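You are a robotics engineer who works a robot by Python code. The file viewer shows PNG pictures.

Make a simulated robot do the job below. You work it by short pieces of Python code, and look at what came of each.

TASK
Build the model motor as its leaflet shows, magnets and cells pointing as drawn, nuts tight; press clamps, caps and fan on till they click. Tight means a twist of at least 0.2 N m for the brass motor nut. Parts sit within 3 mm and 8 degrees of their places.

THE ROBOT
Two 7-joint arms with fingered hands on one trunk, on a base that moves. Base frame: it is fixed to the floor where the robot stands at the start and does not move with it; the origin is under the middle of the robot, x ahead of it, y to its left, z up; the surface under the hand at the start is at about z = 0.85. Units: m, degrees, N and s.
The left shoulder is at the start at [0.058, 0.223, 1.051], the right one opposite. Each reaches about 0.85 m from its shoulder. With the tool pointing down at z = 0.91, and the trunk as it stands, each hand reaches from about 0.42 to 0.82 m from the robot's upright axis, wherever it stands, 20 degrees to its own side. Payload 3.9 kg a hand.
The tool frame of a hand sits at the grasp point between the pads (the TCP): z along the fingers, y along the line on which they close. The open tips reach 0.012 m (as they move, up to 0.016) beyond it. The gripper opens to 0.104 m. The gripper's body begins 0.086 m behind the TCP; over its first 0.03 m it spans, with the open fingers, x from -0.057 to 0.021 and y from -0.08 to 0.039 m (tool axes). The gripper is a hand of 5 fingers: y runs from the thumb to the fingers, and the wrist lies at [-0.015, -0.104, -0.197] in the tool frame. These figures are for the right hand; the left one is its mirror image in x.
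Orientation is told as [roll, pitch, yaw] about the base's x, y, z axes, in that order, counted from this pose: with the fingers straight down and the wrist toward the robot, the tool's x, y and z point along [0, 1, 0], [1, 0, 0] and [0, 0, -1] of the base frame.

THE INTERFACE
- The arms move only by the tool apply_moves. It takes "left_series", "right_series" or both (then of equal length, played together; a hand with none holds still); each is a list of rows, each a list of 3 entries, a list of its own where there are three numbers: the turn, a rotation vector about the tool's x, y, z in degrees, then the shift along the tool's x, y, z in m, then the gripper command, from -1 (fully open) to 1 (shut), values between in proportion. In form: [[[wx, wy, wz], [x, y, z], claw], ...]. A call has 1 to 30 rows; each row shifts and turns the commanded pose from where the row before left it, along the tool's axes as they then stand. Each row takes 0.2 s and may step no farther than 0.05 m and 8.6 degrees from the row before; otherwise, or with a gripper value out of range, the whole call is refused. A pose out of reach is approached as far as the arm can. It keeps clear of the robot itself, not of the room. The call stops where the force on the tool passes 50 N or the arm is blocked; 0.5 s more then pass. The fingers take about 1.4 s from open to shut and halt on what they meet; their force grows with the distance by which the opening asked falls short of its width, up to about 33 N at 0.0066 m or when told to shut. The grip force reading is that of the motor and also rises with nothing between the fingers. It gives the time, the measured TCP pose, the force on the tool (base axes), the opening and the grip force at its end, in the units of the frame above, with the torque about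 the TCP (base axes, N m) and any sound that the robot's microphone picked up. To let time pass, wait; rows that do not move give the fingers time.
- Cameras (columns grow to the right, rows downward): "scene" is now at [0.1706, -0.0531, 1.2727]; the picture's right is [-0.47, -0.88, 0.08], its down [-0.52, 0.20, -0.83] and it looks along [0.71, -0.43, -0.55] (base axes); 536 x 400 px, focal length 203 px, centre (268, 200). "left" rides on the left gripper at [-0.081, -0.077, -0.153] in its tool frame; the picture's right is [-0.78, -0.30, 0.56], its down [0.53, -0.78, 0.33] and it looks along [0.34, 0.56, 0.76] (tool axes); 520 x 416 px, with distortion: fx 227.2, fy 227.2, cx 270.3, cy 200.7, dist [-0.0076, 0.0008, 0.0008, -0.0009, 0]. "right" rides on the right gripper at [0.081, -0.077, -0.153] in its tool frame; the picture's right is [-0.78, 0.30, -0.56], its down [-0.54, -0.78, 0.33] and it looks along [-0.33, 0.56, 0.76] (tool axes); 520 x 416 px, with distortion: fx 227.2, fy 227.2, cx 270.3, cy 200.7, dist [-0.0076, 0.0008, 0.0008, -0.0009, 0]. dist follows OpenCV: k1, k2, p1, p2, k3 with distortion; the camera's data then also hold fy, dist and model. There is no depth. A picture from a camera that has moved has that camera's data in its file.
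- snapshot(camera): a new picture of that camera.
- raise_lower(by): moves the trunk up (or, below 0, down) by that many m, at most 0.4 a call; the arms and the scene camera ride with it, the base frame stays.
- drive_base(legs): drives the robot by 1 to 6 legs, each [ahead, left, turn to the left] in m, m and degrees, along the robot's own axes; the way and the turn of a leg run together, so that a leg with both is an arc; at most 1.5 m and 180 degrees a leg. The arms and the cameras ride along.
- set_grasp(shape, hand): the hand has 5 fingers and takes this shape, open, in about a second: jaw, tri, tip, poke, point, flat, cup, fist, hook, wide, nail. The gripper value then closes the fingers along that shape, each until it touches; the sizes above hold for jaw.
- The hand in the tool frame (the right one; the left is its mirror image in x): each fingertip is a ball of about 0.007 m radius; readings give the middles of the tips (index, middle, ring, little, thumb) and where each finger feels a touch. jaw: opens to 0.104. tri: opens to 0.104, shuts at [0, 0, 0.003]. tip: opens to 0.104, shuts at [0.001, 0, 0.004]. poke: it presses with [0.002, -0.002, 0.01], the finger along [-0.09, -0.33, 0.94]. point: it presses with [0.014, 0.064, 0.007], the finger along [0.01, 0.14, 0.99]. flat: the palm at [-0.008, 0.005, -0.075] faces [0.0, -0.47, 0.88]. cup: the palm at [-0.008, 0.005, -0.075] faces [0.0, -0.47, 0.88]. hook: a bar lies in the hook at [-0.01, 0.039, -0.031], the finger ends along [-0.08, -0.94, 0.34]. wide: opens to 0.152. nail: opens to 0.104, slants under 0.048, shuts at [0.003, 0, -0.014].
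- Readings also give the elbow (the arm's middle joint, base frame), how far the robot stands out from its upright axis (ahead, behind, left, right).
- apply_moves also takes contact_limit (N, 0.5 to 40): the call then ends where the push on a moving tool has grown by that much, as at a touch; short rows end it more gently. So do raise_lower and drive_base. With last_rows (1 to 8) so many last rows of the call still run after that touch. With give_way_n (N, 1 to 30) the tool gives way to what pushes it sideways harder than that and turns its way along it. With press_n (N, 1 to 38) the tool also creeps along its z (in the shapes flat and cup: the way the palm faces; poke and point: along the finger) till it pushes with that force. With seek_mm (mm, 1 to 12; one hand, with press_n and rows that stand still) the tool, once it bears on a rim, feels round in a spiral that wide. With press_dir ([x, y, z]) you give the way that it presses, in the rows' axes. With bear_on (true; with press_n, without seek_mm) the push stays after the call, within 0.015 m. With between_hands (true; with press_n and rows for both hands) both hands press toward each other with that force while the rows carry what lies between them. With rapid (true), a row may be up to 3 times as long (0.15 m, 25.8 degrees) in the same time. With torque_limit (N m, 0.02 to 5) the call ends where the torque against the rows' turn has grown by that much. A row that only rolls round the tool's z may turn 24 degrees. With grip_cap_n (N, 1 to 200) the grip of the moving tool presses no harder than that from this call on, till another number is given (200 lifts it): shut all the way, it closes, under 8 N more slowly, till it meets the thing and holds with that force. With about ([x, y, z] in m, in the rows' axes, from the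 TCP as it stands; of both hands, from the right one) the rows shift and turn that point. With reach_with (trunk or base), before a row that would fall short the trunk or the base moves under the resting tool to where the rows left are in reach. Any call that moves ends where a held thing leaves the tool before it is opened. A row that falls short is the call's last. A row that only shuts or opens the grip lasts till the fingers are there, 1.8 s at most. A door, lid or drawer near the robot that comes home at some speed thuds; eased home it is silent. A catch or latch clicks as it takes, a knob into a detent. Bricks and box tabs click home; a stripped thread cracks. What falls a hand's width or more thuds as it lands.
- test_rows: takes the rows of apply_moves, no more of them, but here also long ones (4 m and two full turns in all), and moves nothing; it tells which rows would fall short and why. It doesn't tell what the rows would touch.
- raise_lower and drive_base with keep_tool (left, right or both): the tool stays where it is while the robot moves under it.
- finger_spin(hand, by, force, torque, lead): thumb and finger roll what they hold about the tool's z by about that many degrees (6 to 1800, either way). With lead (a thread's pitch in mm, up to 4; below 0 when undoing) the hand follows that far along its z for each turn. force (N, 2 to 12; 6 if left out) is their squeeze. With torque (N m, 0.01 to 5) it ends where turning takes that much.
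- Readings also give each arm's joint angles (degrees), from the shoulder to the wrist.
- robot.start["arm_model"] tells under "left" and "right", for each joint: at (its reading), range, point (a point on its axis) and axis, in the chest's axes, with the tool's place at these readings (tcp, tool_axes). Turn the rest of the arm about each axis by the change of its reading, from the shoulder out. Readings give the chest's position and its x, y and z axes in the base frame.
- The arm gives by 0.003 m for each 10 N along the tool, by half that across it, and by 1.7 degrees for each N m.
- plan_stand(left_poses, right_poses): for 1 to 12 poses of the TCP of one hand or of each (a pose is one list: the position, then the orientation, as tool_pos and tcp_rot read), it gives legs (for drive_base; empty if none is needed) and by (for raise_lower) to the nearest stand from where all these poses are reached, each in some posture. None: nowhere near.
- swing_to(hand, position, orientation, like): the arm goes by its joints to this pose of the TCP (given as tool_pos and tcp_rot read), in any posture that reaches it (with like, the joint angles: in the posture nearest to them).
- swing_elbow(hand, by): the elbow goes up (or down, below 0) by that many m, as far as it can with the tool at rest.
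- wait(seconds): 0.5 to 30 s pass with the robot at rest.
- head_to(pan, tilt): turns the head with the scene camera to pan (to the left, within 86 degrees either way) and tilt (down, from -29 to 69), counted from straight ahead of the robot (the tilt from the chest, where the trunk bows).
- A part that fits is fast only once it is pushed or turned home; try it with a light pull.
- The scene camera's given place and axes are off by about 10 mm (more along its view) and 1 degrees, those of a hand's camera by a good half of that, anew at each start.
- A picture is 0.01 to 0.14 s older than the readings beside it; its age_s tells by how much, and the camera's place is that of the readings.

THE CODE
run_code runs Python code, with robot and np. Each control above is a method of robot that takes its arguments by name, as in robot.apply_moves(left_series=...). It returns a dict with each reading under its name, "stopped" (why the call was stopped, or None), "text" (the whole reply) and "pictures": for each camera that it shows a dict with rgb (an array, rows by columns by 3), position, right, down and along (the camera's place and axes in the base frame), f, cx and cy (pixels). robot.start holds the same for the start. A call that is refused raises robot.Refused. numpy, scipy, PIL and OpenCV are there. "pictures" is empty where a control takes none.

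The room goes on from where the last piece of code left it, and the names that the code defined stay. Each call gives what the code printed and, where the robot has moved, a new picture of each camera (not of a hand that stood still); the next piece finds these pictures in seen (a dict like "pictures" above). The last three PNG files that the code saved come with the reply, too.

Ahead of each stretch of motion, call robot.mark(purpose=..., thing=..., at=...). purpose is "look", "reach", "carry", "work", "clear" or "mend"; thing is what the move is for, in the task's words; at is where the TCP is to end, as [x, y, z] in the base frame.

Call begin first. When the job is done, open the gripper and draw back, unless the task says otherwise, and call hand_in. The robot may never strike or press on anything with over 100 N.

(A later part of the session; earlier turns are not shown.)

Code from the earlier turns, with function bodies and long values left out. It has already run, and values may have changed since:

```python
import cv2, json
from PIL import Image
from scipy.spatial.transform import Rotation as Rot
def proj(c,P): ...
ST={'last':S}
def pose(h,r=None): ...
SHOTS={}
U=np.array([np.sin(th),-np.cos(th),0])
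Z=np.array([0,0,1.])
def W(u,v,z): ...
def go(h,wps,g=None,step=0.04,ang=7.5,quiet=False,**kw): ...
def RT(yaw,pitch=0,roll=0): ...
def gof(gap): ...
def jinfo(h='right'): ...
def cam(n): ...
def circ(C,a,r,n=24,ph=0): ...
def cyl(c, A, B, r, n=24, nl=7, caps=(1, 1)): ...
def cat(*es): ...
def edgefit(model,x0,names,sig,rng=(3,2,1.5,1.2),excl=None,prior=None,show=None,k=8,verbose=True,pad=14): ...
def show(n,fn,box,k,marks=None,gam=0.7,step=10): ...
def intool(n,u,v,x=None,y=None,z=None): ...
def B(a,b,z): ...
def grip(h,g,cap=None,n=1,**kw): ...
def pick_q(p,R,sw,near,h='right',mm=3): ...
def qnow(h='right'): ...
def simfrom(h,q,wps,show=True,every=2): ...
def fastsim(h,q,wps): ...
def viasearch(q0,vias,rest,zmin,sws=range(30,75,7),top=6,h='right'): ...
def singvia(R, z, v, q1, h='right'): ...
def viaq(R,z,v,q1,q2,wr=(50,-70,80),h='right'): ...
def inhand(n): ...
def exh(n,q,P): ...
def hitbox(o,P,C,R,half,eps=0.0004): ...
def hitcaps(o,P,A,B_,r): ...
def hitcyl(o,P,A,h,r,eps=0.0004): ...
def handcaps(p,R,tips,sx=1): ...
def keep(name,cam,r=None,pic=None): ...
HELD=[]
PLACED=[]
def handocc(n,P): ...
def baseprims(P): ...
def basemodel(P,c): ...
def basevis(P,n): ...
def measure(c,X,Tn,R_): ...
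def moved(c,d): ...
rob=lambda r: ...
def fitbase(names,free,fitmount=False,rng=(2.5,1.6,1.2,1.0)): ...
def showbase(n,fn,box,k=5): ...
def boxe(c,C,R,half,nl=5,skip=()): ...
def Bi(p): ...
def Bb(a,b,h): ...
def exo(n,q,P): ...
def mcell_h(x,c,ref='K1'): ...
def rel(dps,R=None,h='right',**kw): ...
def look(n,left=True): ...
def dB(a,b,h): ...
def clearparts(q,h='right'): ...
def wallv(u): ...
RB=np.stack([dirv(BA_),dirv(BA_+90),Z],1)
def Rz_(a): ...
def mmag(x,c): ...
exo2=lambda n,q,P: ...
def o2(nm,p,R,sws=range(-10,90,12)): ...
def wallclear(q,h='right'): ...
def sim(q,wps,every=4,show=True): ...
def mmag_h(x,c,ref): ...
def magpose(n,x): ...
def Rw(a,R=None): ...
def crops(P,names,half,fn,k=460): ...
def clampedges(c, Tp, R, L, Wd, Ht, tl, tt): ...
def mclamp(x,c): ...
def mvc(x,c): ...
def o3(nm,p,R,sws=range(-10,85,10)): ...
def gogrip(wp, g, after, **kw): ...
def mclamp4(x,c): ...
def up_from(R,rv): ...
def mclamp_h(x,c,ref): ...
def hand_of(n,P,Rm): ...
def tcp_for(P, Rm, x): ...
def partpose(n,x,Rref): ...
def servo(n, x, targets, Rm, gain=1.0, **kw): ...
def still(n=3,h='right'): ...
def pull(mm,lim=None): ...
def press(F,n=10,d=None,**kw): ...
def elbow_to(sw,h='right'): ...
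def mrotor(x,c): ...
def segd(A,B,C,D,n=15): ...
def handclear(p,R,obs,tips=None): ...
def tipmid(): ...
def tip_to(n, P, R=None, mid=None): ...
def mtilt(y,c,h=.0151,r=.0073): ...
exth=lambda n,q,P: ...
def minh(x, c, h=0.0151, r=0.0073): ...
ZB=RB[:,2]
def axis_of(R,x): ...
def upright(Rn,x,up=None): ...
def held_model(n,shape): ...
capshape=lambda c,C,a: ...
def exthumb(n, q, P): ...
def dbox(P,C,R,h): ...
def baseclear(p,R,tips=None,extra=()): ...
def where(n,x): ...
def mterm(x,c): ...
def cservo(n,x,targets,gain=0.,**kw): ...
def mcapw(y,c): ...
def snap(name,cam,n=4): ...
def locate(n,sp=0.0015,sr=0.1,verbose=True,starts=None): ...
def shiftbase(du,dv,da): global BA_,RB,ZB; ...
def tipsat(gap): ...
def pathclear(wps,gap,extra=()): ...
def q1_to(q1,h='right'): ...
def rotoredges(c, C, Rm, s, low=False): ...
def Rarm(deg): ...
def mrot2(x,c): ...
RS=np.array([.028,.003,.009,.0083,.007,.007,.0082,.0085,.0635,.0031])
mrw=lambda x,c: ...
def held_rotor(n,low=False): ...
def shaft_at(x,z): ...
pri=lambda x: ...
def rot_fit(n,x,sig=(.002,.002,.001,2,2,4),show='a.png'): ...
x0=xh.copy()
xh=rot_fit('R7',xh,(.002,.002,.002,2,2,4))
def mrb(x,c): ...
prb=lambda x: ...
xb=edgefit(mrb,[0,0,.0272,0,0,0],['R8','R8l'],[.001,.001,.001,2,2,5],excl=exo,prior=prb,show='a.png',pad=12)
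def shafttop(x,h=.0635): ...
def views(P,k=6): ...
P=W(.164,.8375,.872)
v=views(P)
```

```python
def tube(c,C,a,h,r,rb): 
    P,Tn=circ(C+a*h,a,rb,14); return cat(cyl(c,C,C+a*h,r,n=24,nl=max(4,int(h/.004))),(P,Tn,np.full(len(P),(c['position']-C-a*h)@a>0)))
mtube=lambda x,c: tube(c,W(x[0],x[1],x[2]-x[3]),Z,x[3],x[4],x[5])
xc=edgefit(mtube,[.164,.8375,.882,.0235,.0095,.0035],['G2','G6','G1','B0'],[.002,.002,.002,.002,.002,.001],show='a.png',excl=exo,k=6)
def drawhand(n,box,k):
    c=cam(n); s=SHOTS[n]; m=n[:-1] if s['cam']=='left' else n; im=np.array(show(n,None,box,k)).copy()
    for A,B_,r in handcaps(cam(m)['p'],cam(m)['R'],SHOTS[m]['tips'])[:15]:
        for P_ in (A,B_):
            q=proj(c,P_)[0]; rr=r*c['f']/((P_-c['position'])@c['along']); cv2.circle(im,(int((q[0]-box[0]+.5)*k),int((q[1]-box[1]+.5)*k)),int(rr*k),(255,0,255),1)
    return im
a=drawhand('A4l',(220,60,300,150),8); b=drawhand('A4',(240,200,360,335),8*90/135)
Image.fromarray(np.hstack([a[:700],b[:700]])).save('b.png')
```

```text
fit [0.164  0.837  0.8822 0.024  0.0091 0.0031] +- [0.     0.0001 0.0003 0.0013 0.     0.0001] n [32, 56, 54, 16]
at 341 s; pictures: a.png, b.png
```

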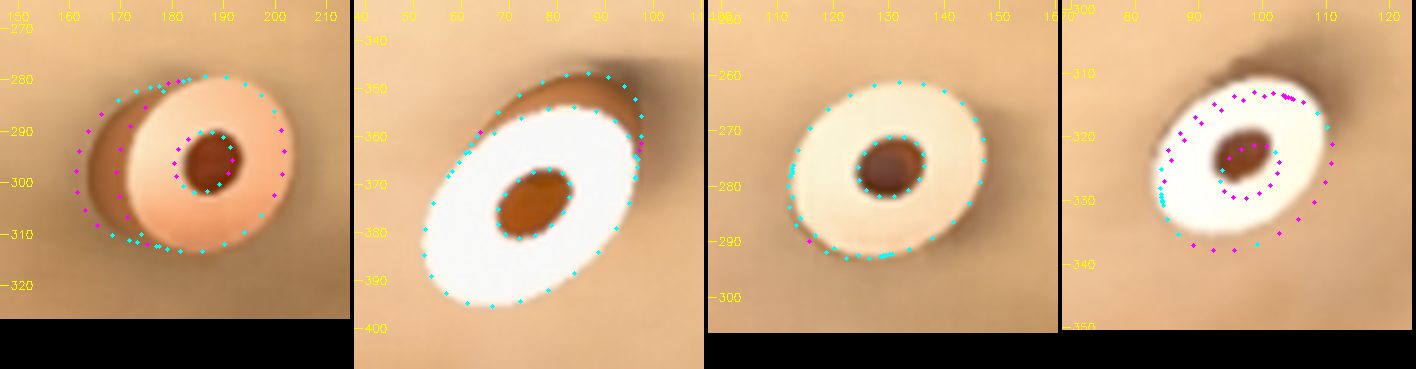

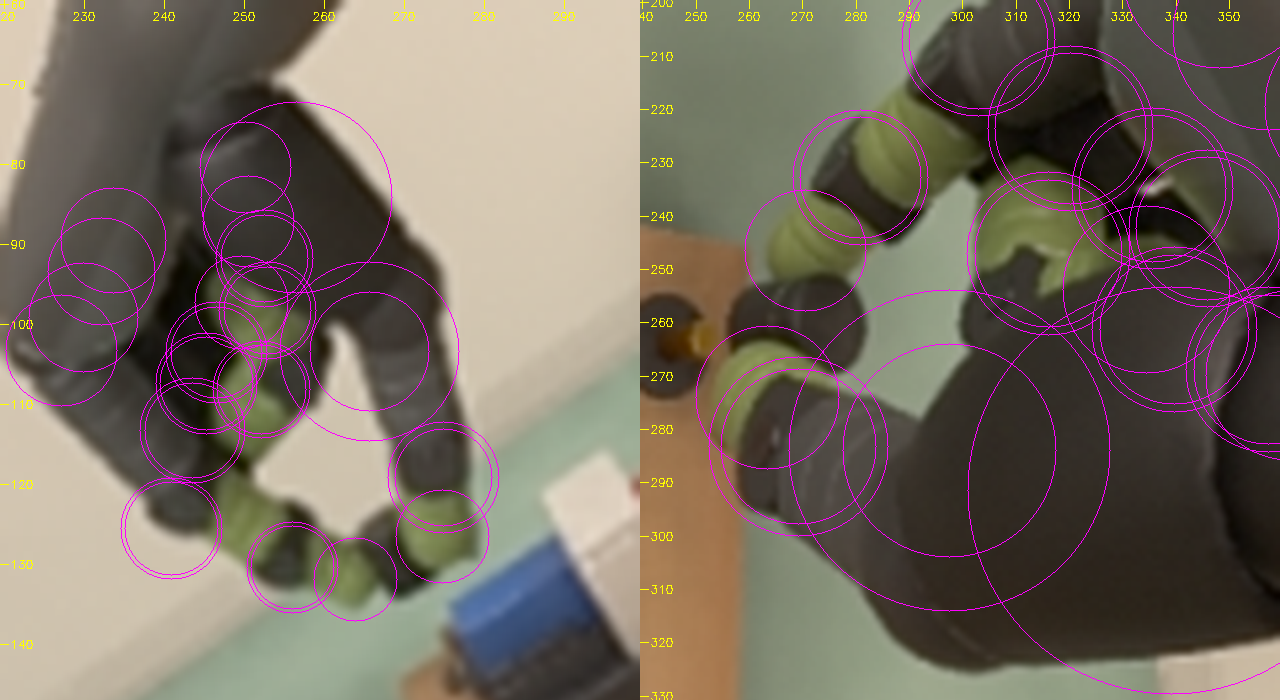

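```python
PINS=[('cyl',Bb(0,s*.061,0),.052,.002) for s in (1,-1)]
def minclear(p,R,gap,extra=PINS):
    o=baseclear(p,R,tipsat(gap),extra); 
    return min([(v[0],k,v[1]) for k,v in o.items()],key=lambda t:t[0]) if o else (30,'',0)
MID=np.array([.0007,-.001,.0035])
for rl in (0,10,18):
    for yw in (-50,-35,-20,0,20,35,50,70,90):
        R=RT(yw,-3,rl); print(rl,yw,[ (h,)+tuple(str(z) for z in minclear(Bb(0,0,h*1e-3)-R@MID,R,.027)) for h in (55,62,70)])
```

```text
0 -50 [(55, '-3.3', '9', '4'), (62, '-2.9', '9', '4'), (70, '1.3', '9', '4')]
0 -35 [(55, '-3.3', '9', '4'), (62, '-2.9', '9', '4'), (70, '1.3', '9', '4')]
0 -20 [(55, '-3.3', '9', '4'), (62, '-2.9', '9', '4'), (70, '1.3', '9', '4')]
0 0 [(55, '-7.2', 'studB', '2'), (62, '-7.0', 'studB', '2'), (70, '-3.1', 'studB', '1')]
0 20 [(55, '-3.3', '9', '4'), (62, '-2.9', '9', '4'), (70, '1.3', '9', '4')]
0 35 [(55, '-3.3', '9', '4'), (62, '-2.9', '9', '4'), (70, '1.3', '9', '4')]
0 50 [(55, '-3.3', '9', '4'), (62, '-2.9', '9', '4'), (70, '1.3', '9', '4')]
0 70 [(55, '-3.3', '9', '4'), (62, '-2.9', '9', '4'), (70, '1.3', '9', '4')]
0 90 [(55, '-3.3', '9', '4'), (62, '-2.9', '9', '4'), (70, '1.3', '9', '4')]
10 -50 [(55, '2.2', '9', '4'), (62, '2.1', '9', '4'), (70, '4.3', '9', '4')]
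10 -35 [(55, '-0.2', 'studF', '14'), (62, '2.1', '9', '4'), (70, '4.3', '9', '4')]
10 -20 [(55, '-5.3', 'studF', '14'), (62, '-0.8', 'studF', '14'), (70, '2.8', 'studF', '13')]
10 0 [(55, '-5.0', 'studB', '2'), (62, '-4.8', 'studB', '2'), (70, '-2.1', 'studB', '1')]
10 20 [(55, '-4.6', 'studB', '2'), (62, '-4.0', 'studB', '2'), (70, '-0.4', 'studB', '1')]
10 35 [(55, '1.2', 'studB', '8'), (62, '2.1', '9', '4'), (70, '4.3', '9', '4')]
10 50 [(55, '-7.2', 'studB', '8'), (62, '-1.5', 'studB', '8'), (70, '4.3', '9', '4')]
10 70 [(55, '-9.6', 'studB', '10'), (62, '-2.9', 'studB', '10'), (70, '4.3', '9', '4')]
10 90 [(55, '-8.2', 'studB', '10'), (62, '-1.3', 'studB', '10'), (70, '4.3', '9', '4')]
18 -50 [(55, '1.1', 'studF', '14'), (62, '4.1', 'studF', '14'), (70, '6.3', '9', '12')]
18 -35 [(55, '-6.2', 'studF', '14'), (62, '-2.0', 'studF', '14'), (70, '4.3', 'studF', '14')]
18 -20 [(55, '-8.1', 'studF', '14'), (62, '-3.5', 'studF', '14'), (70, '0.6', 'studF', '13')]
18 0 [(55, '-2.1', 'studB', '2'), (62, '-2.1', 'studB', '2'), (70, '-0.7', 'studB', '1')]
18 20 [(55, '-8.2', 'studB', '2'), (62, '-7.6', 'studB', '2'), (70, '-3.1', 'studB', '1')]
18 35 [(55, '-0.9', 'studB', '2'), (62, '1.3', 'studB', '2'), (70, '4.4', 'studB', '2')]
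18 50 [(55, '-8.7', 'studB', '8'), (62, '-5.6', 'studB', '8'), (70, '1.4', 'studB', '8')]
18 70 [(55, '-7.8', 'studB', '7'), (62, '-6.1', 'studB', '10'), (70, '0.0', 'studB', '10')]
18 90 [(55, '-9.3', 'studB', '10'), (62, '-6.7', 'studB', '10'), (70, '0.5', 'studB', '7')]
at 341 s; pictures: none, as the robot has not moved
```

```python
p0,R0_=pose('right')
for yw in (38,55):
    Rk=RT(yw,-3,10); pk=W(.164,.837,.877)-Rk@MID; Rp=RT(38,-3,10); pb=Bb(0,0,.062)-Rp@MID
    wpA=[(W(-.10,.785,1.005),RT(-15,-4,2)),(W(.05,.82,.99),RT(20,-3,7)),(pk+Z*.06-U*.01,Rk),(pk+Z*.028,Rk)]
    q=sim(qnow(),wpA+[(pk,Rk)],6)
    wpB=[(pk+Z*.05,Rk),(W(.08,.82,.99),Rk),(W(-.06,.785,1.015),Rp),(pb+Z*.065,Rp),(pb,Rp)]
    sim(q,wpB,8)
```

```text
[-0.071  0.792  1.002] yaw   -8 [ 82  72 -92 105  45 -90 109] sw 85 leaf 67 wall 153
   [0.076 0.825 0.978] yaw   24 [ 76 106 -97 111  51 -39  67] sw 74 leaf 64 wall 127
   [0.165 0.838 0.88 ] yaw   38 [  78  107 -120   92  116   -8  -11] sw 55 leaf 35 wall 106
   err 0.0002 min leaf 35 wall 106 margin 11 end [  78  107 -120   92  116   -8  -11] sw 55
   [0.165 0.838 0.921] yaw   38 [  68  111 -107   96  111  -11   -4] sw 57 leaf 55 wall 106
   [-0.027  0.793  1.009] yaw   38 [ 51  96 -66 109  61 -40  58] sw 77 leaf 79 wall 149
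   [-0.163  0.775  0.938] yaw   38 [ 51  69 -65  94  45 -49  65] sw 91 leaf 19 wall 166
   err 0.0002 min leaf 19 wall 106 margin 33 end [ 51  69 -65  94  45 -49  65] sw 91
   [-0.022  0.803  0.997] yaw    3 [ 80  85 -93 112  43 -75  98] sw 83 leaf 58 wall 142
   [0.102 0.829 0.965] yaw   37 [ 70 109 -96 104  75 -24  35] sw 67 leaf 70 wall 116
   [0.164 0.839 0.88 ] yaw   55 [  97  108 -131   83  139  -26  -52] sw 63 leaf 31 wall 99
   err 0.0002 min leaf 31 wall 99 margin 11 end [  97  108 -131   83  139  -26  -52] sw 63
   [0.164 0.839 0.921] yaw   55 [  88  110 -118   87  132  -29  -43] sw 67 leaf 49 wall 99
   [-0.027  0.793  1.009] yaw   42 [ 65  96 -79 108  66 -39  49] sw 79 leaf 85 wall 147
   [-0.163  0.775  0.938] yaw   38 [ 63  70 -79  94  46 -46  70] sw 86 leaf 38 wall 166
   err 0.0002 min leaf 37 wall 99 margin 21 end [ 63  70 -79  94  46 -46  70] sw 86
at 341 s; pictures: none, as the robot has not moved
```

```python
for yw in (0,12,65):
    Rk=RT(yw,-3,10); pk=W(.164,.837,.877)-Rk@MID; print(yw)
    wpA=[(W(-.10,.785,1.005),RT(-15,-4,2)),(W(.05,.82,.99),RT(min(yw,20),-3,7)),(pk+Z*.06-U*.01,Rk),(pk+Z*.028,Rk)]
    q=sim(qnow(),wpA+[(pk,Rk)],60)
    wpB=[(pk+Z*.05,Rk),(W(.08,.82,.99),RT((yw+38)/2,-3,10)),(W(-.06,.785,1.015),Rp),(pb+Z*.065,Rp),(pb,Rp)]
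    sim(q,wpB,80)
    OB={'sp1':(W(.0928,.7759,.86),W(.0928,.7759,.90),.008),'sp2':(W(.1426,.7764,.86),W(.1426,.7764,.90),.008),'peg':(W(.2035,.817,.86),W(.2035,.817,.868),.003)}
    print(handclear(pk,Rk,OB,tipsat(.03)))
```

```text
0
   [0.165 0.838 0.88 ] yaw    0 [  75  105 -118  106   21  -38  115] sw 57 leaf 13 wall 110
   err 0.0000 min leaf 13 wall 110 margin 12 end [  75  105 -118  106   21  -38  115] sw 57
   [-0.163  0.775  0.938] yaw   38 [ 67  70 -85  94  46 -45  71] sw 83 leaf 43 wall 166
   err 0.0002 min leaf 17 wall 110 margin 30 end [ 67  70 -85  94  46 -45  71] sw 83
{'sp1': (np.float64(60.5), 13), 'sp2': (np.float64(19.1), 14), 'peg': (np.float64(26.1), 12)}
12
   [0.165 0.838 0.88 ] yaw   12 [  81  108 -122  103   24  -26   99] sw 59 leaf 15 wall 111
   err 0.0000 min leaf 15 wall 111 margin 12 end [  81  108 -122  103   24  -26   99] sw 59
   [-0.163  0.775  0.938] yaw   38 [ 66  70 -84  94  46 -45  71] sw 84 leaf 42 wall 166
   err 0.0002 min leaf 20 wall 111 margin 30 end [ 66  70 -84  94  46 -45  71] sw 84
{'sp1': (np.float64(66.7), 13), 'sp2': (np.float64(24.3), 13), 'peg': (np.float64(21.8), 12)}
65
   [0.164 0.839 0.88 ] yaw   65 [ 100  105 -134   77  148  -35  -67] sw 62 leaf 40 wall 97
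   err 0.0001 min leaf 40 wall 97 margin 11 end [ 100  105 -134   77  148  -35  -67] sw 62
   [-0.163  0.775  0.938] yaw   38 [ 61  70 -77  94  46 -46  69] sw 86 leaf 36 wall 166
   err 0.0002 min leaf 36 wall 97 margin 19 end [ 61  70 -77  94  46 -46  69] sw 86
{'sp1': (np.float64(69.3), 1), 'sp2': (np.float64(48.0), 12), 'peg': (np.float64(10.3), 12)}
at 341 s; pictures: none, as the robot has not moved
```

```python
Rk=RT(65,-3,10); pk=W(.164,.837,.877)-Rk@MID
wpA=[(W(-.10,.785,1.005),RT(-10,-4,2)),(W(.03,.815,.995),RT(35,-3,7)),(pk+Z*.07-U*.025,RT(62,-3,10)),(pk+Z*.026,Rk)]
sim(qnow(),wpA+[(pk,Rk)],2)
robot.mark(purpose='reach',thing='commutator',at=pk.tolist())
go('right',wpA,g=gof(.03)); jinfo()
snap('T1','right'); x=edgefit(mtube,xc,['T1'],[.003,.003,.0004,.0003,.0001,.0001],show='a.png',excl=exo); print(x-xc)
```

```text
[-0.133  0.779  0.999] yaw  -19 [  82   55  -92   91   47 -101  117] sw 87 leaf 62 wall 166
   [-0.094  0.786  1.005] yaw   -8 [ 82  67 -92 102  45 -92 109] sw 86 leaf 71 wall 158
   [-0.062  0.794  1.002] yaw    3 [ 82  77 -93 108  44 -80  99] sw 84 leaf 64 wall 152
   [-0.03   0.801  1.   ] yaw   14 [ 81  87 -94 112  44 -67  88] sw 82 leaf 63 wall 147
   [0.003 0.809 0.997] yaw   26 [ 80  96 -94 112  49 -52  72] sw 80 leaf 64 wall 143
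   [0.037 0.817 0.992] yaw   37 [ 78 103 -95 108  63 -37  49] sw 77 leaf 76 wall 129
   [0.082 0.826 0.974] yaw   48 [ 74 107 -97 101  94 -27   8] sw 71 leaf 78 wall 114
   [0.127 0.836 0.955] yaw   59 [  85  108 -109   90  126  -34  -36] sw 71 leaf 68 wall 100
   [0.16  0.839 0.913] yaw   65 [  94  107 -123   81  140  -37  -57] sw 67 leaf 50 wall 97
   [0.164 0.839 0.88 ] yaw   65 [ 101  105 -134   77  148  -35  -66] sw 63 leaf 39 wall 97
   err 0.0001 min leaf 39 wall 97 margin 11 end [ 101  105 -134   77  148  -35  -66] sw 63
t 345.6 stopped: None
  right uvz [0.1649 0.8379 0.904 ] xyz [ 0.7279 -0.4466  0.904 ] rpy [10.2, -3.2, 44.4] F [-0.4, -0.3, 0.0] Tq [0.03, 0.01, 0.01] gap 0.0301 gf 0.1
   > right joints allow a turn about the tool's z of: [20.0, -30.0]
  joints [99.9, 108.5, -127.1, 80.4, 136.9, -38.1, -57.0] sw 69 clear 40 tips [[-0.0002, 0.0215, 0.003], [-0.0085, -0.0041, -0.0463], [-0.0254, -0.0067, -0.0562], [-0.0364, -0.008, -0.0628], [-0.0006, -0.0228, 0.0033]] trunk [-0.374, 0.018]
fit [0.1656 0.8381 0.882  0.0238 0.009  0.003 ] +- [0.0002 0.0004 0.0008 0.0005 0.0001 0.0001] n [44]
[ 0.0016  0.0011 -0.0001 -0.0002 -0.0001 -0.0001]
at 346 s; pictures: scene, right, a.png
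```

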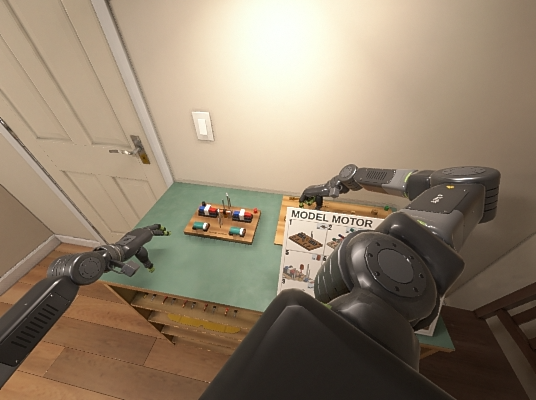

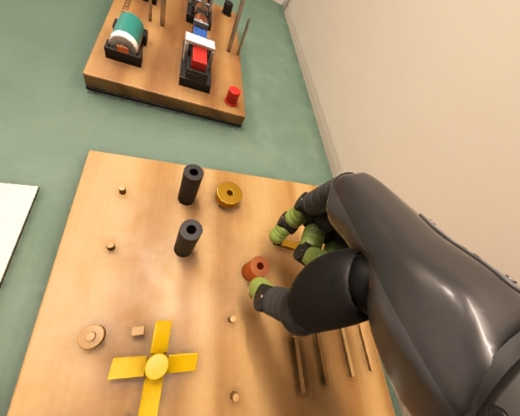

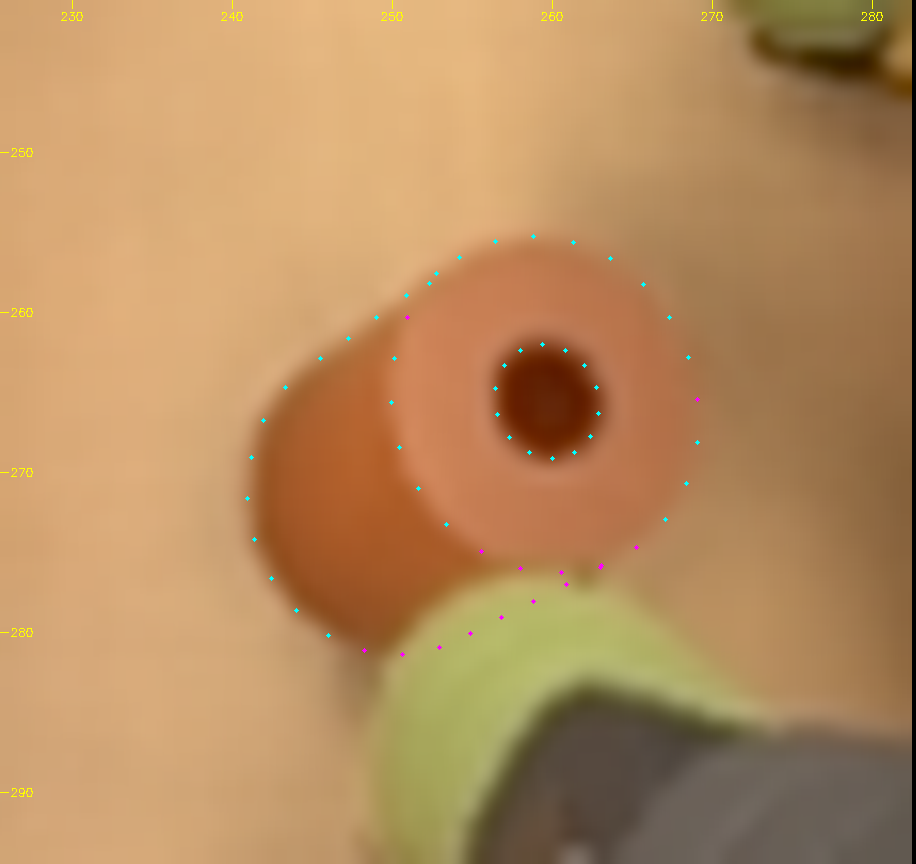

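```python
def approach(n,m,x,model,sig,zt,mid=None,lift=.012,show_='a.png',step=.007):
    # go down round an upright part measured as x in picture n, look again (m) and tell where it is in the tool
    mid=MID if mid is None else mid; R=pose('right')[1]; p1=tip_to(n,W(x[0],x[1],zt),mid=mid)
    go('right',[(p1+Z*lift,R),(p1,R)],step=step,contact_limit=2.5)
    snap(m,'right'); x=edgefit(model,x,[m],sig,excl=exo,show=show_,pad=25); c=cam(m); e=c['R'].T@(W(x[0],x[1],zt)-c['p'])
    print('part in tool',(1e3*e).round(1),'tips',(1e3*tipmid()).round(1)); return x,e
SGT=[.003,.003,.0004,.0003,.0001,.0001]
xc1,e=approach('T1','T2',x,mtube,SGT,.876)
```

```text
t 347.1 stopped: None
  right uvz [0.1649 0.8404 0.8804] xyz [ 0.7302 -0.4475  0.8804] rpy [10.2, -3.2, 44.4] F [-0.2, 0.8, -0.5] Tq [0.01, -0.05, 0.02] gap 0.0301 gf 0.0
   > right joints allow a turn about the tool's z of: [20.0, -20.0]
fit [0.1653 0.8389 0.8821 0.0237 0.009  0.0031] +- [0.0002 0.0004 0.0008 0.0005 0.0001 0.0001] n [53]
part in tool [ 0.4 -1.2  4.5] tips [-0.4 -0.7  3.2]
at 347 s; pictures: scene, right, a.png
```

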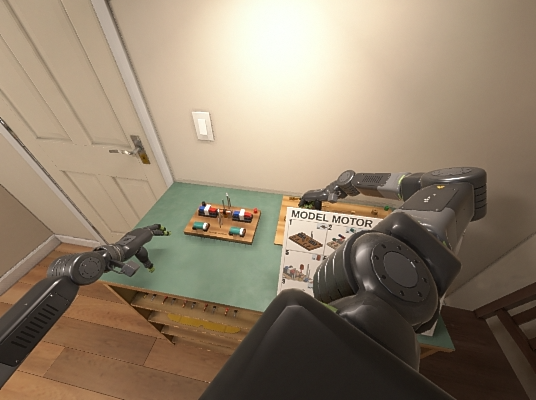

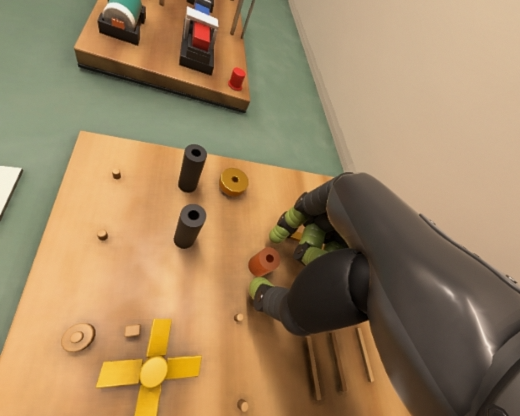

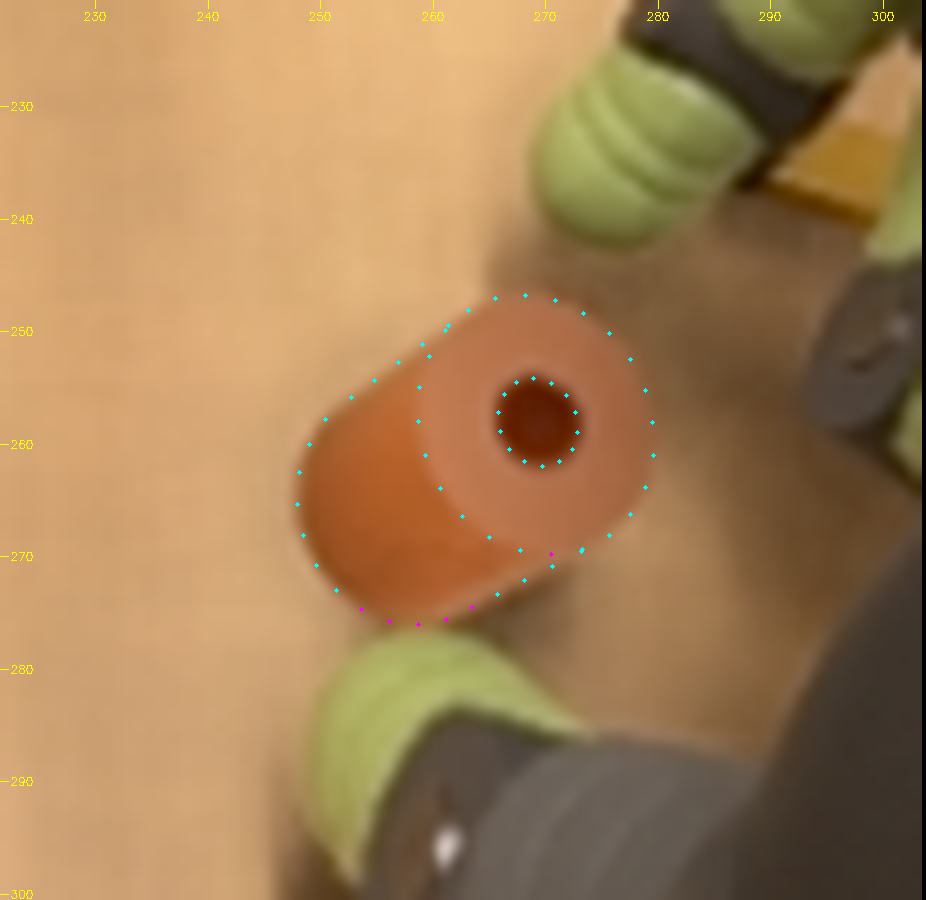

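```python
rel([-Z*.001],g=1,grip_cap_n=7); grip('right',1)
snap('T3','right')
def inhand0(n,P):
    c=cam(n); al=c['R'].T@Z; return np.r_[c['R'].T@(P-c['p']),np.degrees(np.arcsin(al[1])),-np.degrees(np.arcsin(al[0]))]
comshape=lambda c,C,a: tube(c,C,a,.0238,.009,.0031)
x0=inhand0('T3',W(xc1[0],xc1[1],xc1[2]-xc1[3])); xk=edgefit(held_model('T3',comshape),x0,['T3'],[.002,.002,.0005,3,3],excl=exthumb); print(x0)
ok=ST['last']['right_finger_gap']>.011 and abs(xk[3]-x0[3])<6 and abs(xk[4]-x0[4])<6
if ok:
    robot.mark(purpose='carry',thing='commutator',at=Bb(0,0,.065).tolist())
    HELD[:]=[(xk[:3],xk[:3]+np.array([0,0,-.024]),.0095)]
    p,R=pose('right'); Rp=upright(RT(38,-3,10),xk); ph=Bb(0,0,.104)-Rp@xk[:3]
    wpB=[(p+Z*.05,R),(W(.08,.82,.99),RT(52,-3,10)),(W(-.06,.785,1.015),Rp),(ph+Z*.012+U*.02,Rp)]
    rel([Z*.01]); go('right',wpB); go('right',[(ph+Z*.004,Rp),(ph,Rp)],step=.008); jinfo()
    look('T4'); xk=edgefit(held_model('T4',comshape),xk,['T4','T4l'],[.0015,.0015,.0015,4,4],excl=exthumb,show='a.png',pad=25); where('T4',xk)
```

```text
t 347.8 stopped: None
  right uvz [0.163  0.8392 0.8788] xyz [ 0.7298 -0.4453  0.8788] rpy [10.2, -3.2, 44.4] F [0.3, 0.0, -0.4] Tq [0.0, -0.02, 0.0] gap 0.0143 gf 0.0
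   > right_touch: [[-0.0009, 0.0103, 0.0043], -, -, -, [0.0011, -0.0082, 0.0043]]
   > right joints allow a turn about the tool's z of: [20.0, -20.0]
t 348.6 stopped: None
  right uvz [0.1642 0.8392 0.8772] xyz [ 0.7293 -0.4464  0.8772] rpy [10.2, -3.2, 44.4] F [-0.1, -0.3, -0.7] Tq [0.02, -0.02, 0.05] gap 0.0139 gf 6.8
   > left_mean force: [0.39, 0.14, 0.2]
   > right_mean force: [-0.05, -0.04, 0.08]
   > right_touch: [[0.0003, 0.0091, 0.0034], -, -, -, [0.0005, -0.0082, 0.0034]]
   > right joints allow a turn about the tool's z of: [20.0, -20.0]
  tips [[0.001, 0.0143, 0.0042], [-0.0077, -0.0045, -0.0519], [-0.0252, -0.0075, -0.0599], [-0.0358, -0.0079, -0.066], [-0.0002, -0.0147, 0.0023]]
fit [ -0.002   -0.001    0.0186   2.6483 -10.6729] +- [0.0005 0.0006 0.0009 1.1731 0.7259] n [46]
[ -0.0036  -0.0022   0.0184   3.2    -10.1839]
t 349.3 stopped: None
  right uvz [0.1637 0.84   0.8886] xyz [ 0.7303 -0.4462  0.8886] rpy [10.2, -3.2, 44.4] F [0.0, -0.3, -0.5] Tq [0.03, 0.02, 0.01] gap 0.0139 gf 7.2
   > right_touch: [[0.0004, 0.0097, 0.0028], -, -, -, [0.0007, -0.0082, 0.0025]]
   > right joints allow a turn about the tool's z of: [20.0, -20.0]
t 352.1 stopped: None
  right uvz [-0.1427  0.7744  1.0077] xyz [ 0.7756 -0.1362  1.0077] rpy [10.2, -2.7, 17.5] F [-0.4, -0.6, 0.1] Tq [0.03, -0.03, 0.0] gap 0.0139 gf 7.0
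   > right_touch: [[0.0001, 0.0095, 0.0029], -, -, -, [0.0009, -0.0081, 0.0034]]
   > right joints allow a turn about the tool's z of: [160.0, -140.0]
t 354.0 stopped: None
  right uvz [-0.1609  0.7748  0.9943] xyz [ 0.7823 -0.1193  0.9943] rpy [10.6, -2.8, 17.6] F [0.6, 0.3, -0.2] Tq [0.04, -0.02, 0.04] gap 0.0145 gf 7.0
   > right_touch: [[-0.0003, 0.009, 0.0024], -, -, -, [0.0018, -0.0077, 0.0029]]
   > right joints allow a turn about the tool's z of: [150.0, -30.0]
  joints [77.1, 73.1, -87.5, 98.1, 53.6, -50.2, 67.1] sw 86 clear 64 tips [[0.001, 0.0143, 0.0042], [-0.0081, -0.0024, -0.0592], [-0.0245, -0.0046, -0.0661], [-0.0365, -0.0062, -0.0694], [0.0019, -0.0138, 0.0031]] trunk [-0.374, 0.018]
  locate T4 rot [-0.    0.01  0.24] shift mm [-1.69 -0.09  0.01] n 255 score 177 med|r| 0.23
  locate T4l rot [-0.05  0.08  0.09] shift mm [ 0.43  0.56 -1.66] n 261 score 174 med|r| 0.22
fit [-0.0013 -0.0014  0.0191  4.6024 -9.1544] +- [0.0003 0.0004 0.0002 1.1609 0.7048] n [39, 46]
  part base at [ -0.8  -0.7 102.5] mm; leans (a,b) [0.  2.3]
at 354 s; pictures: scene, right, a.png
```

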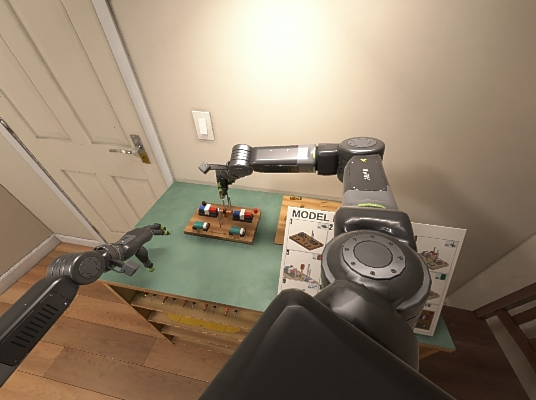

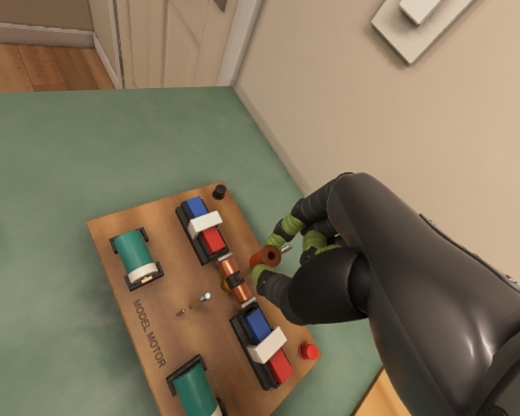

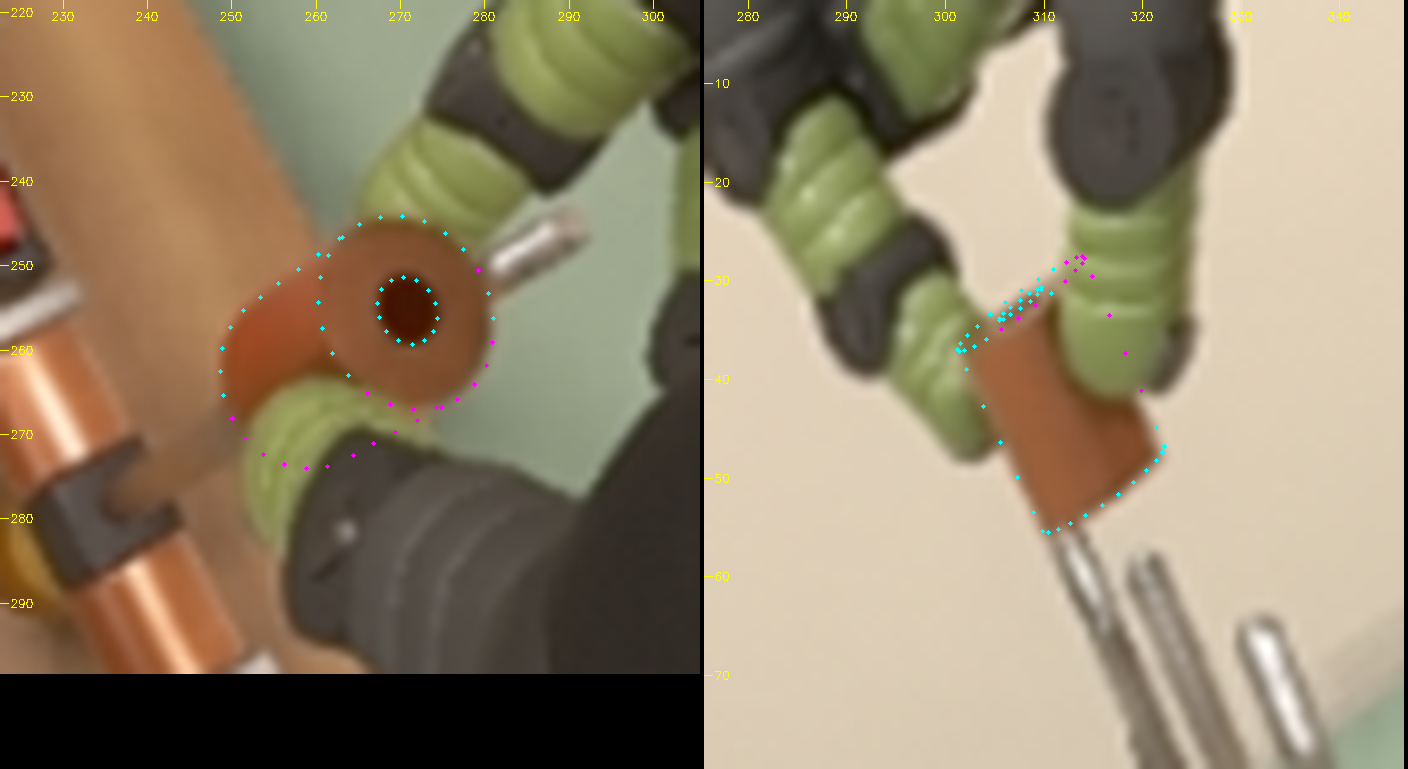

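```python
xb=edgefit(mrb,xb,['R8','R8l','T4','T4l'],[.001,.001,.001,2,2,5],excl=exo2,prior=prb); top=shafttop(xb); print((1e3*Bi(top)).round(1))
for h in (.0635,.065,.0665): print(h,proj(cam('T4l'),shafttop(xb,h)),proj(cam('R8'),shafttop(xb,h)))
tt=Bi(top)
cservo('T4',xk,[Bb(tt[0],tt[1],.0955)],gain=.8,step=.003,contact_limit=2)
look('T5'); xk=edgefit(held_model('T5',comshape),xk,['T5','T5l'],[.0007,.0007,.0007,2,2],excl=exthumb,show='a.png',pad=25); where('T5',xk)
```

```text
fit [-0.0001  0.0001  0.028  -0.1591 -0.4693 -0.8704] +- [0.0001 0.0001 0.0002 0.3275 0.2684 0.3758] n [88, 92, 85, 89]
[-0.6  0.3 91.5]
0.0635 [[319.3055  58.8351]] [[252.7725 267.2863]]
0.065 [[318.827   57.7651]] [[253.6494 266.9254]]
0.0665 [[318.3458  56.6891]] [[254.5359 266.5605]]
t 355.3 stopped: None
  right uvz [-0.1629  0.7745  0.988 ] xyz [ 0.7827 -0.1173  0.988 ] rpy [10.0, -4.3, 17.7] F [-0.7, 0.3, 0.5] Tq [0.01, -0.01, -0.01] gap 0.015 gf 7.5
   > right_touch: [[-0.0011, 0.0087, 0.003], -, -, -, [0.0003, -0.0083, 0.0031]]
   > right joints allow a turn about the tool's z of: [150.0, -30.0]
  locate T5 rot [-0.06  0.02  0.21] shift mm [ 0.63  0.05 -0.83] n 258 score 174 med|r| 0.24
  locate T5l rot [-0.05  0.06  0.08] shift mm [ 0.45  0.58 -1.63] n 252 score 173 med|r| 0.21
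fit [-0.0022 -0.0013  0.0193  4.4428 -9.9967] +- [0.0002 0.0004 0.0002 1.0642 0.6691] n [41, 45]
  part base at [-0.1  0.3 95.1] mm; leans (a,b) [-0.2  0.1]
at 355 s; pictures: scene, right, a.png
```

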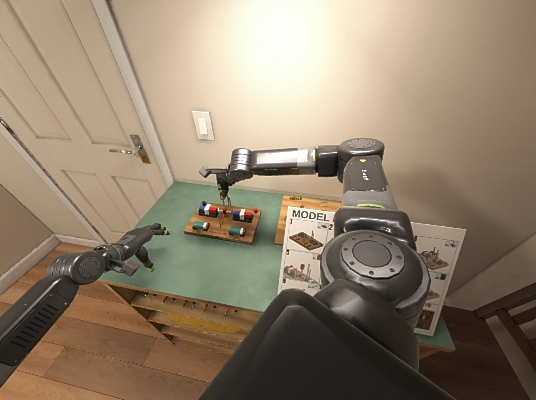

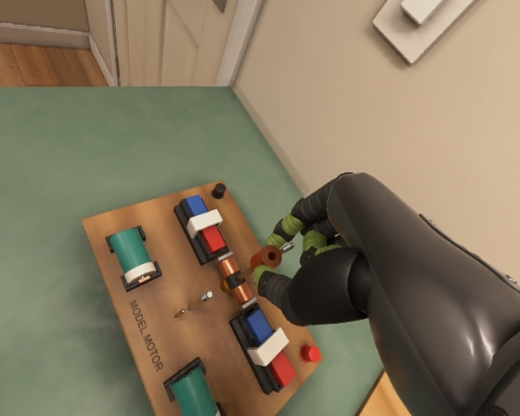

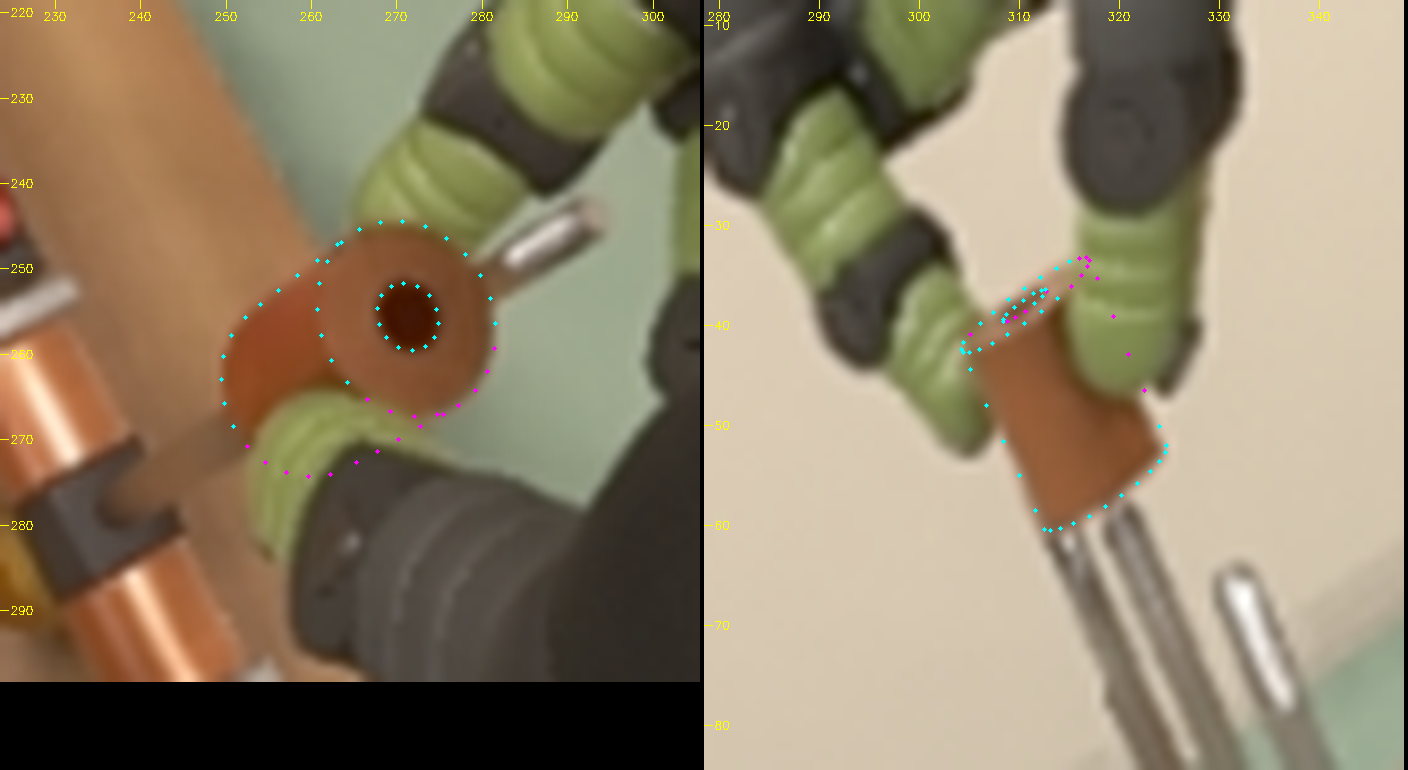

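```python
r=cservo('T5',xk,[Bb(-.0005,.0003,.086)],step=.002,contact_limit=2.5)
if not r['stopped']: r=rel([dB(.2,0,-20),dB(.4,-.1,-39)],step=.005,contact_limit=3)
look('T6'); xk=edgefit(held_model('T6',comshape),xk,['T6','T6l'],[.001,.001,.001,2,2],excl=exthumb,show='a.png',pad=30); where('T6',xk); c=cam('T6'); print(baseclear(c['p'],c['R'],tipsat(.026)))
```

```text
t 356.9 stopped: None
  right uvz [-0.1616  0.7743  0.9782] xyz [ 0.7821 -0.1184  0.9782] rpy [10.0, -4.2, 17.7] F [0.9, 0.5, -0.3] Tq [-0.03, -0.05, 0.02] gap 0.015 gf 7.2
   > right_touch: [[-0.0005, 0.0092, 0.0033], -, -, -, [0.0014, -0.0083, 0.0029]]
   > right joints allow a turn about the tool's z of: [150.0, -30.0]
t 359.3 stopped: None
  right uvz [-0.1616  0.7734  0.9389] xyz [ 0.7812 -0.1181  0.9389] rpy [10.0, -4.2, 17.7] F [0.2, 0.4, -0.1] Tq [0.01, -0.02, 0.02] gap 0.015 gf 7.1
   > right_touch: [[-0.0002, 0.0089, 0.0037], -, -, -, [0.0008, -0.0093, 0.0037]]
   > right joints allow a turn about the tool's z of: [150.0, -20.0]
  locate T6 rot [-0.06  0.01  0.2 ] shift mm [-1.57  0.85  0.44] n 235 score 157 med|r| 0.24
  locate T6l rot [-0.03  0.04  0.08] shift mm [ 0.52  0.6  -1.74] n 234 score 156 med|r| 0.23
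fit [-0.002  -0.0009  0.0191  3.0228 -9.4576] +- [0.0003 0.0005 0.0003 1.1934 0.8791] n [36, 44]
  part base at [-1.4  0.1 47.4] mm; leans (a,b) [ 1.1 -0.6]
{8: (np.float64(16.5), 12), 9: (np.float64(1.0), 4), 'studB': (np.float64(4.5), 8), 'studF': (np.float64(16.2), 13)}
at 359 s; pictures: scene, right, a.png
```

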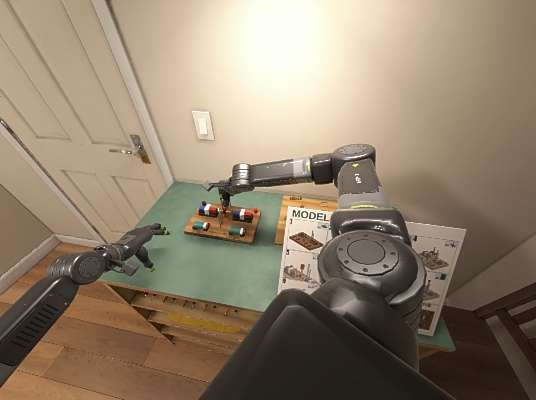

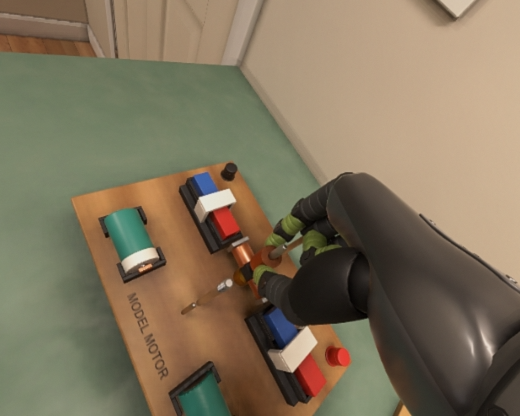

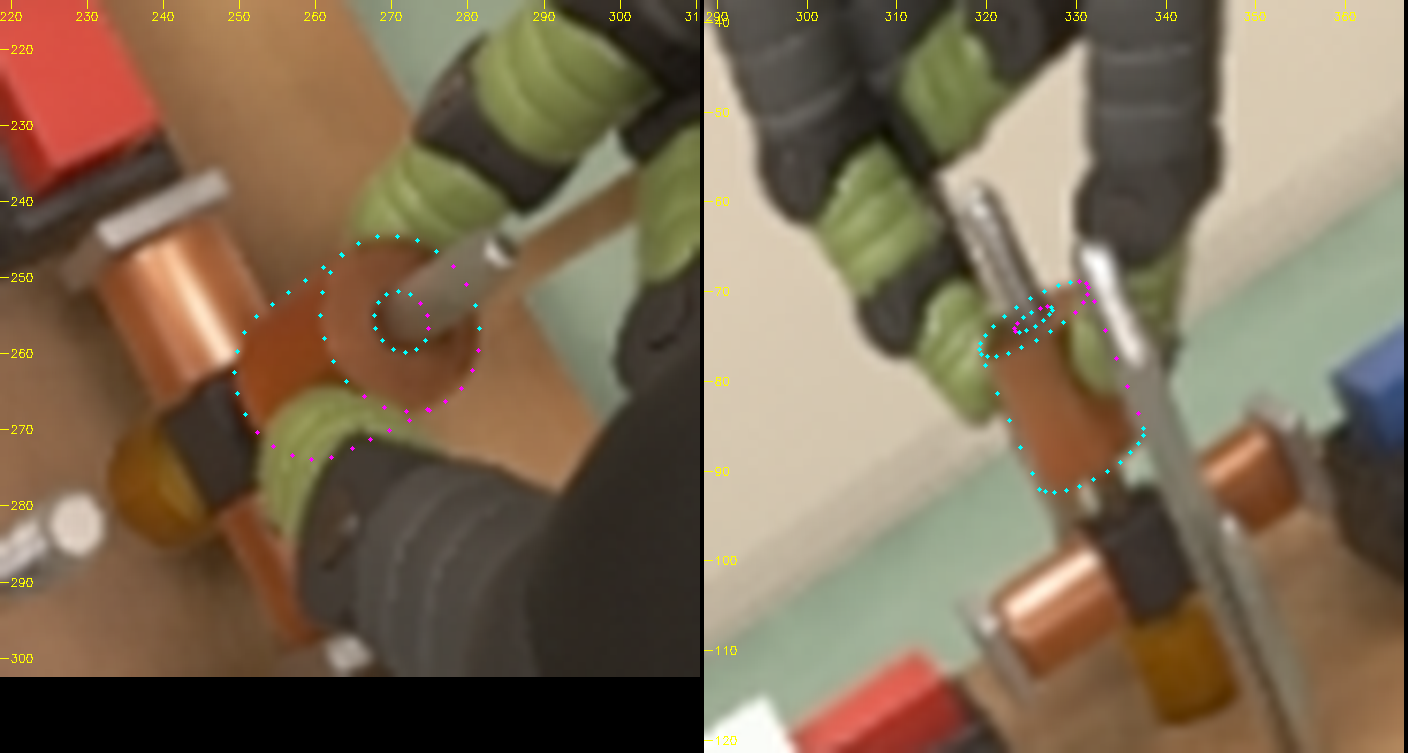

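```python
r=rel([dB(.6,0,-6)],step=.003,contact_limit=2.5)
robot.mark(purpose='clear',thing='commutator',at=Bb(0,0,.125).tolist())
HELD[:]=[]; grip('right',gof(.026)); rel([Z*.02,Z*.062],step=.016); jinfo()
look('T7')
mcb=lambda y,c: comshape(c,Bb(*y[:3]),ZB)
y=edgefit(mcb,[0,0,.0362],['T7','T7l'],[.001,.001,.002],excl=exo,show='a.png',pad=25)
xb=edgefit(mrb,xb,['T7','T7l'],[.001,.001,.001,2,2,5],excl=exo,prior=prb); print((1e3*Bi(shafttop(xb))).round(1))
```

```text
t 360.4 stopped: None
  right uvz [-0.1618  0.7742  0.9346] xyz [ 0.782  -0.1182  0.9346] rpy [10.0, -4.2, 17.7] F [-0.5, -0.5, -0.8] Tq [0.01, 0.0, -0.02] gap 0.015 gf 6.8
   > right_touch: [[0.0004, 0.0084, 0.0026], -, -, -, [0.0011, -0.0075, 0.0028]]
   > right joints allow a turn about the tool's z of: [150.0, -20.0]
t 362.0 stopped: None
  right uvz [-0.1619  0.774   0.9348] xyz [ 0.7819 -0.118   0.9348] rpy [10.0, -4.2, 17.7] F [0.3, 0.6, -1.2] Tq [0.0, -0.04, -0.01] gap 0.026 gf 0.0
   > left_mean force: [-0.01, -0.11, -0.22]
   > right_mean force: [0.05, 0.0, -0.29]
   > right joints allow a turn about the tool's z of: [150.0, -20.0]
  tips [[0.0004, 0.0197, 0.0039], [-0.0088, -0.0028, -0.0495], [-0.0247, -0.0069, -0.0576], [-0.0369, -0.0081, -0.063], [0.0, -0.0209, 0.0028]]
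t 363.6 stopped: None
  right uvz [-0.1612  0.7736  0.9954] xyz [ 0.7813 -0.1186  0.9954] rpy [10.0, -4.3, 17.7] F [-0.1, -0.5, -0.2] Tq [0.05, 0.03, 0.0] gap 0.0261 gf 0.2
   > right joints allow a turn about the tool's z of: [150.0, -30.0]
  joints [74.8, 73.3, -85.1, 99.4, 50.6, -50.9, 68.4] sw 87 clear 61 tips [[0.0004, 0.0197, 0.0039], [-0.0092, -0.0038, -0.0477], [-0.0244, -0.0072, -0.0569], [-0.0368, -0.0088, -0.0617], [0.0, -0.0209, 0.0028]] trunk [-0.374, 0.018]
  locate T7 rot [-0.05  0.02  0.18] shift mm [-0.67  0.56 -0.65] n 259 score 178 med|r| 0.23
  locate T7l rot [-0.05  0.07  0.11] shift mm [ 0.58  0.44 -1.55] n 256 score 172 med|r| 0.24
fit [-0.0001  0.      0.0366] +- [0.0002 0.0002 0.0003] n [48, 47]
fit [-0.0002 -0.0002  0.0283  0.7355  0.3953  0.0744] +- [0.0002 0.0002 0.0004 1.0336 0.2871 0.5367] n [76, 79]
[ 0.2 -1.  91.8]
at 364 s; pictures: scene, right, a.png
```

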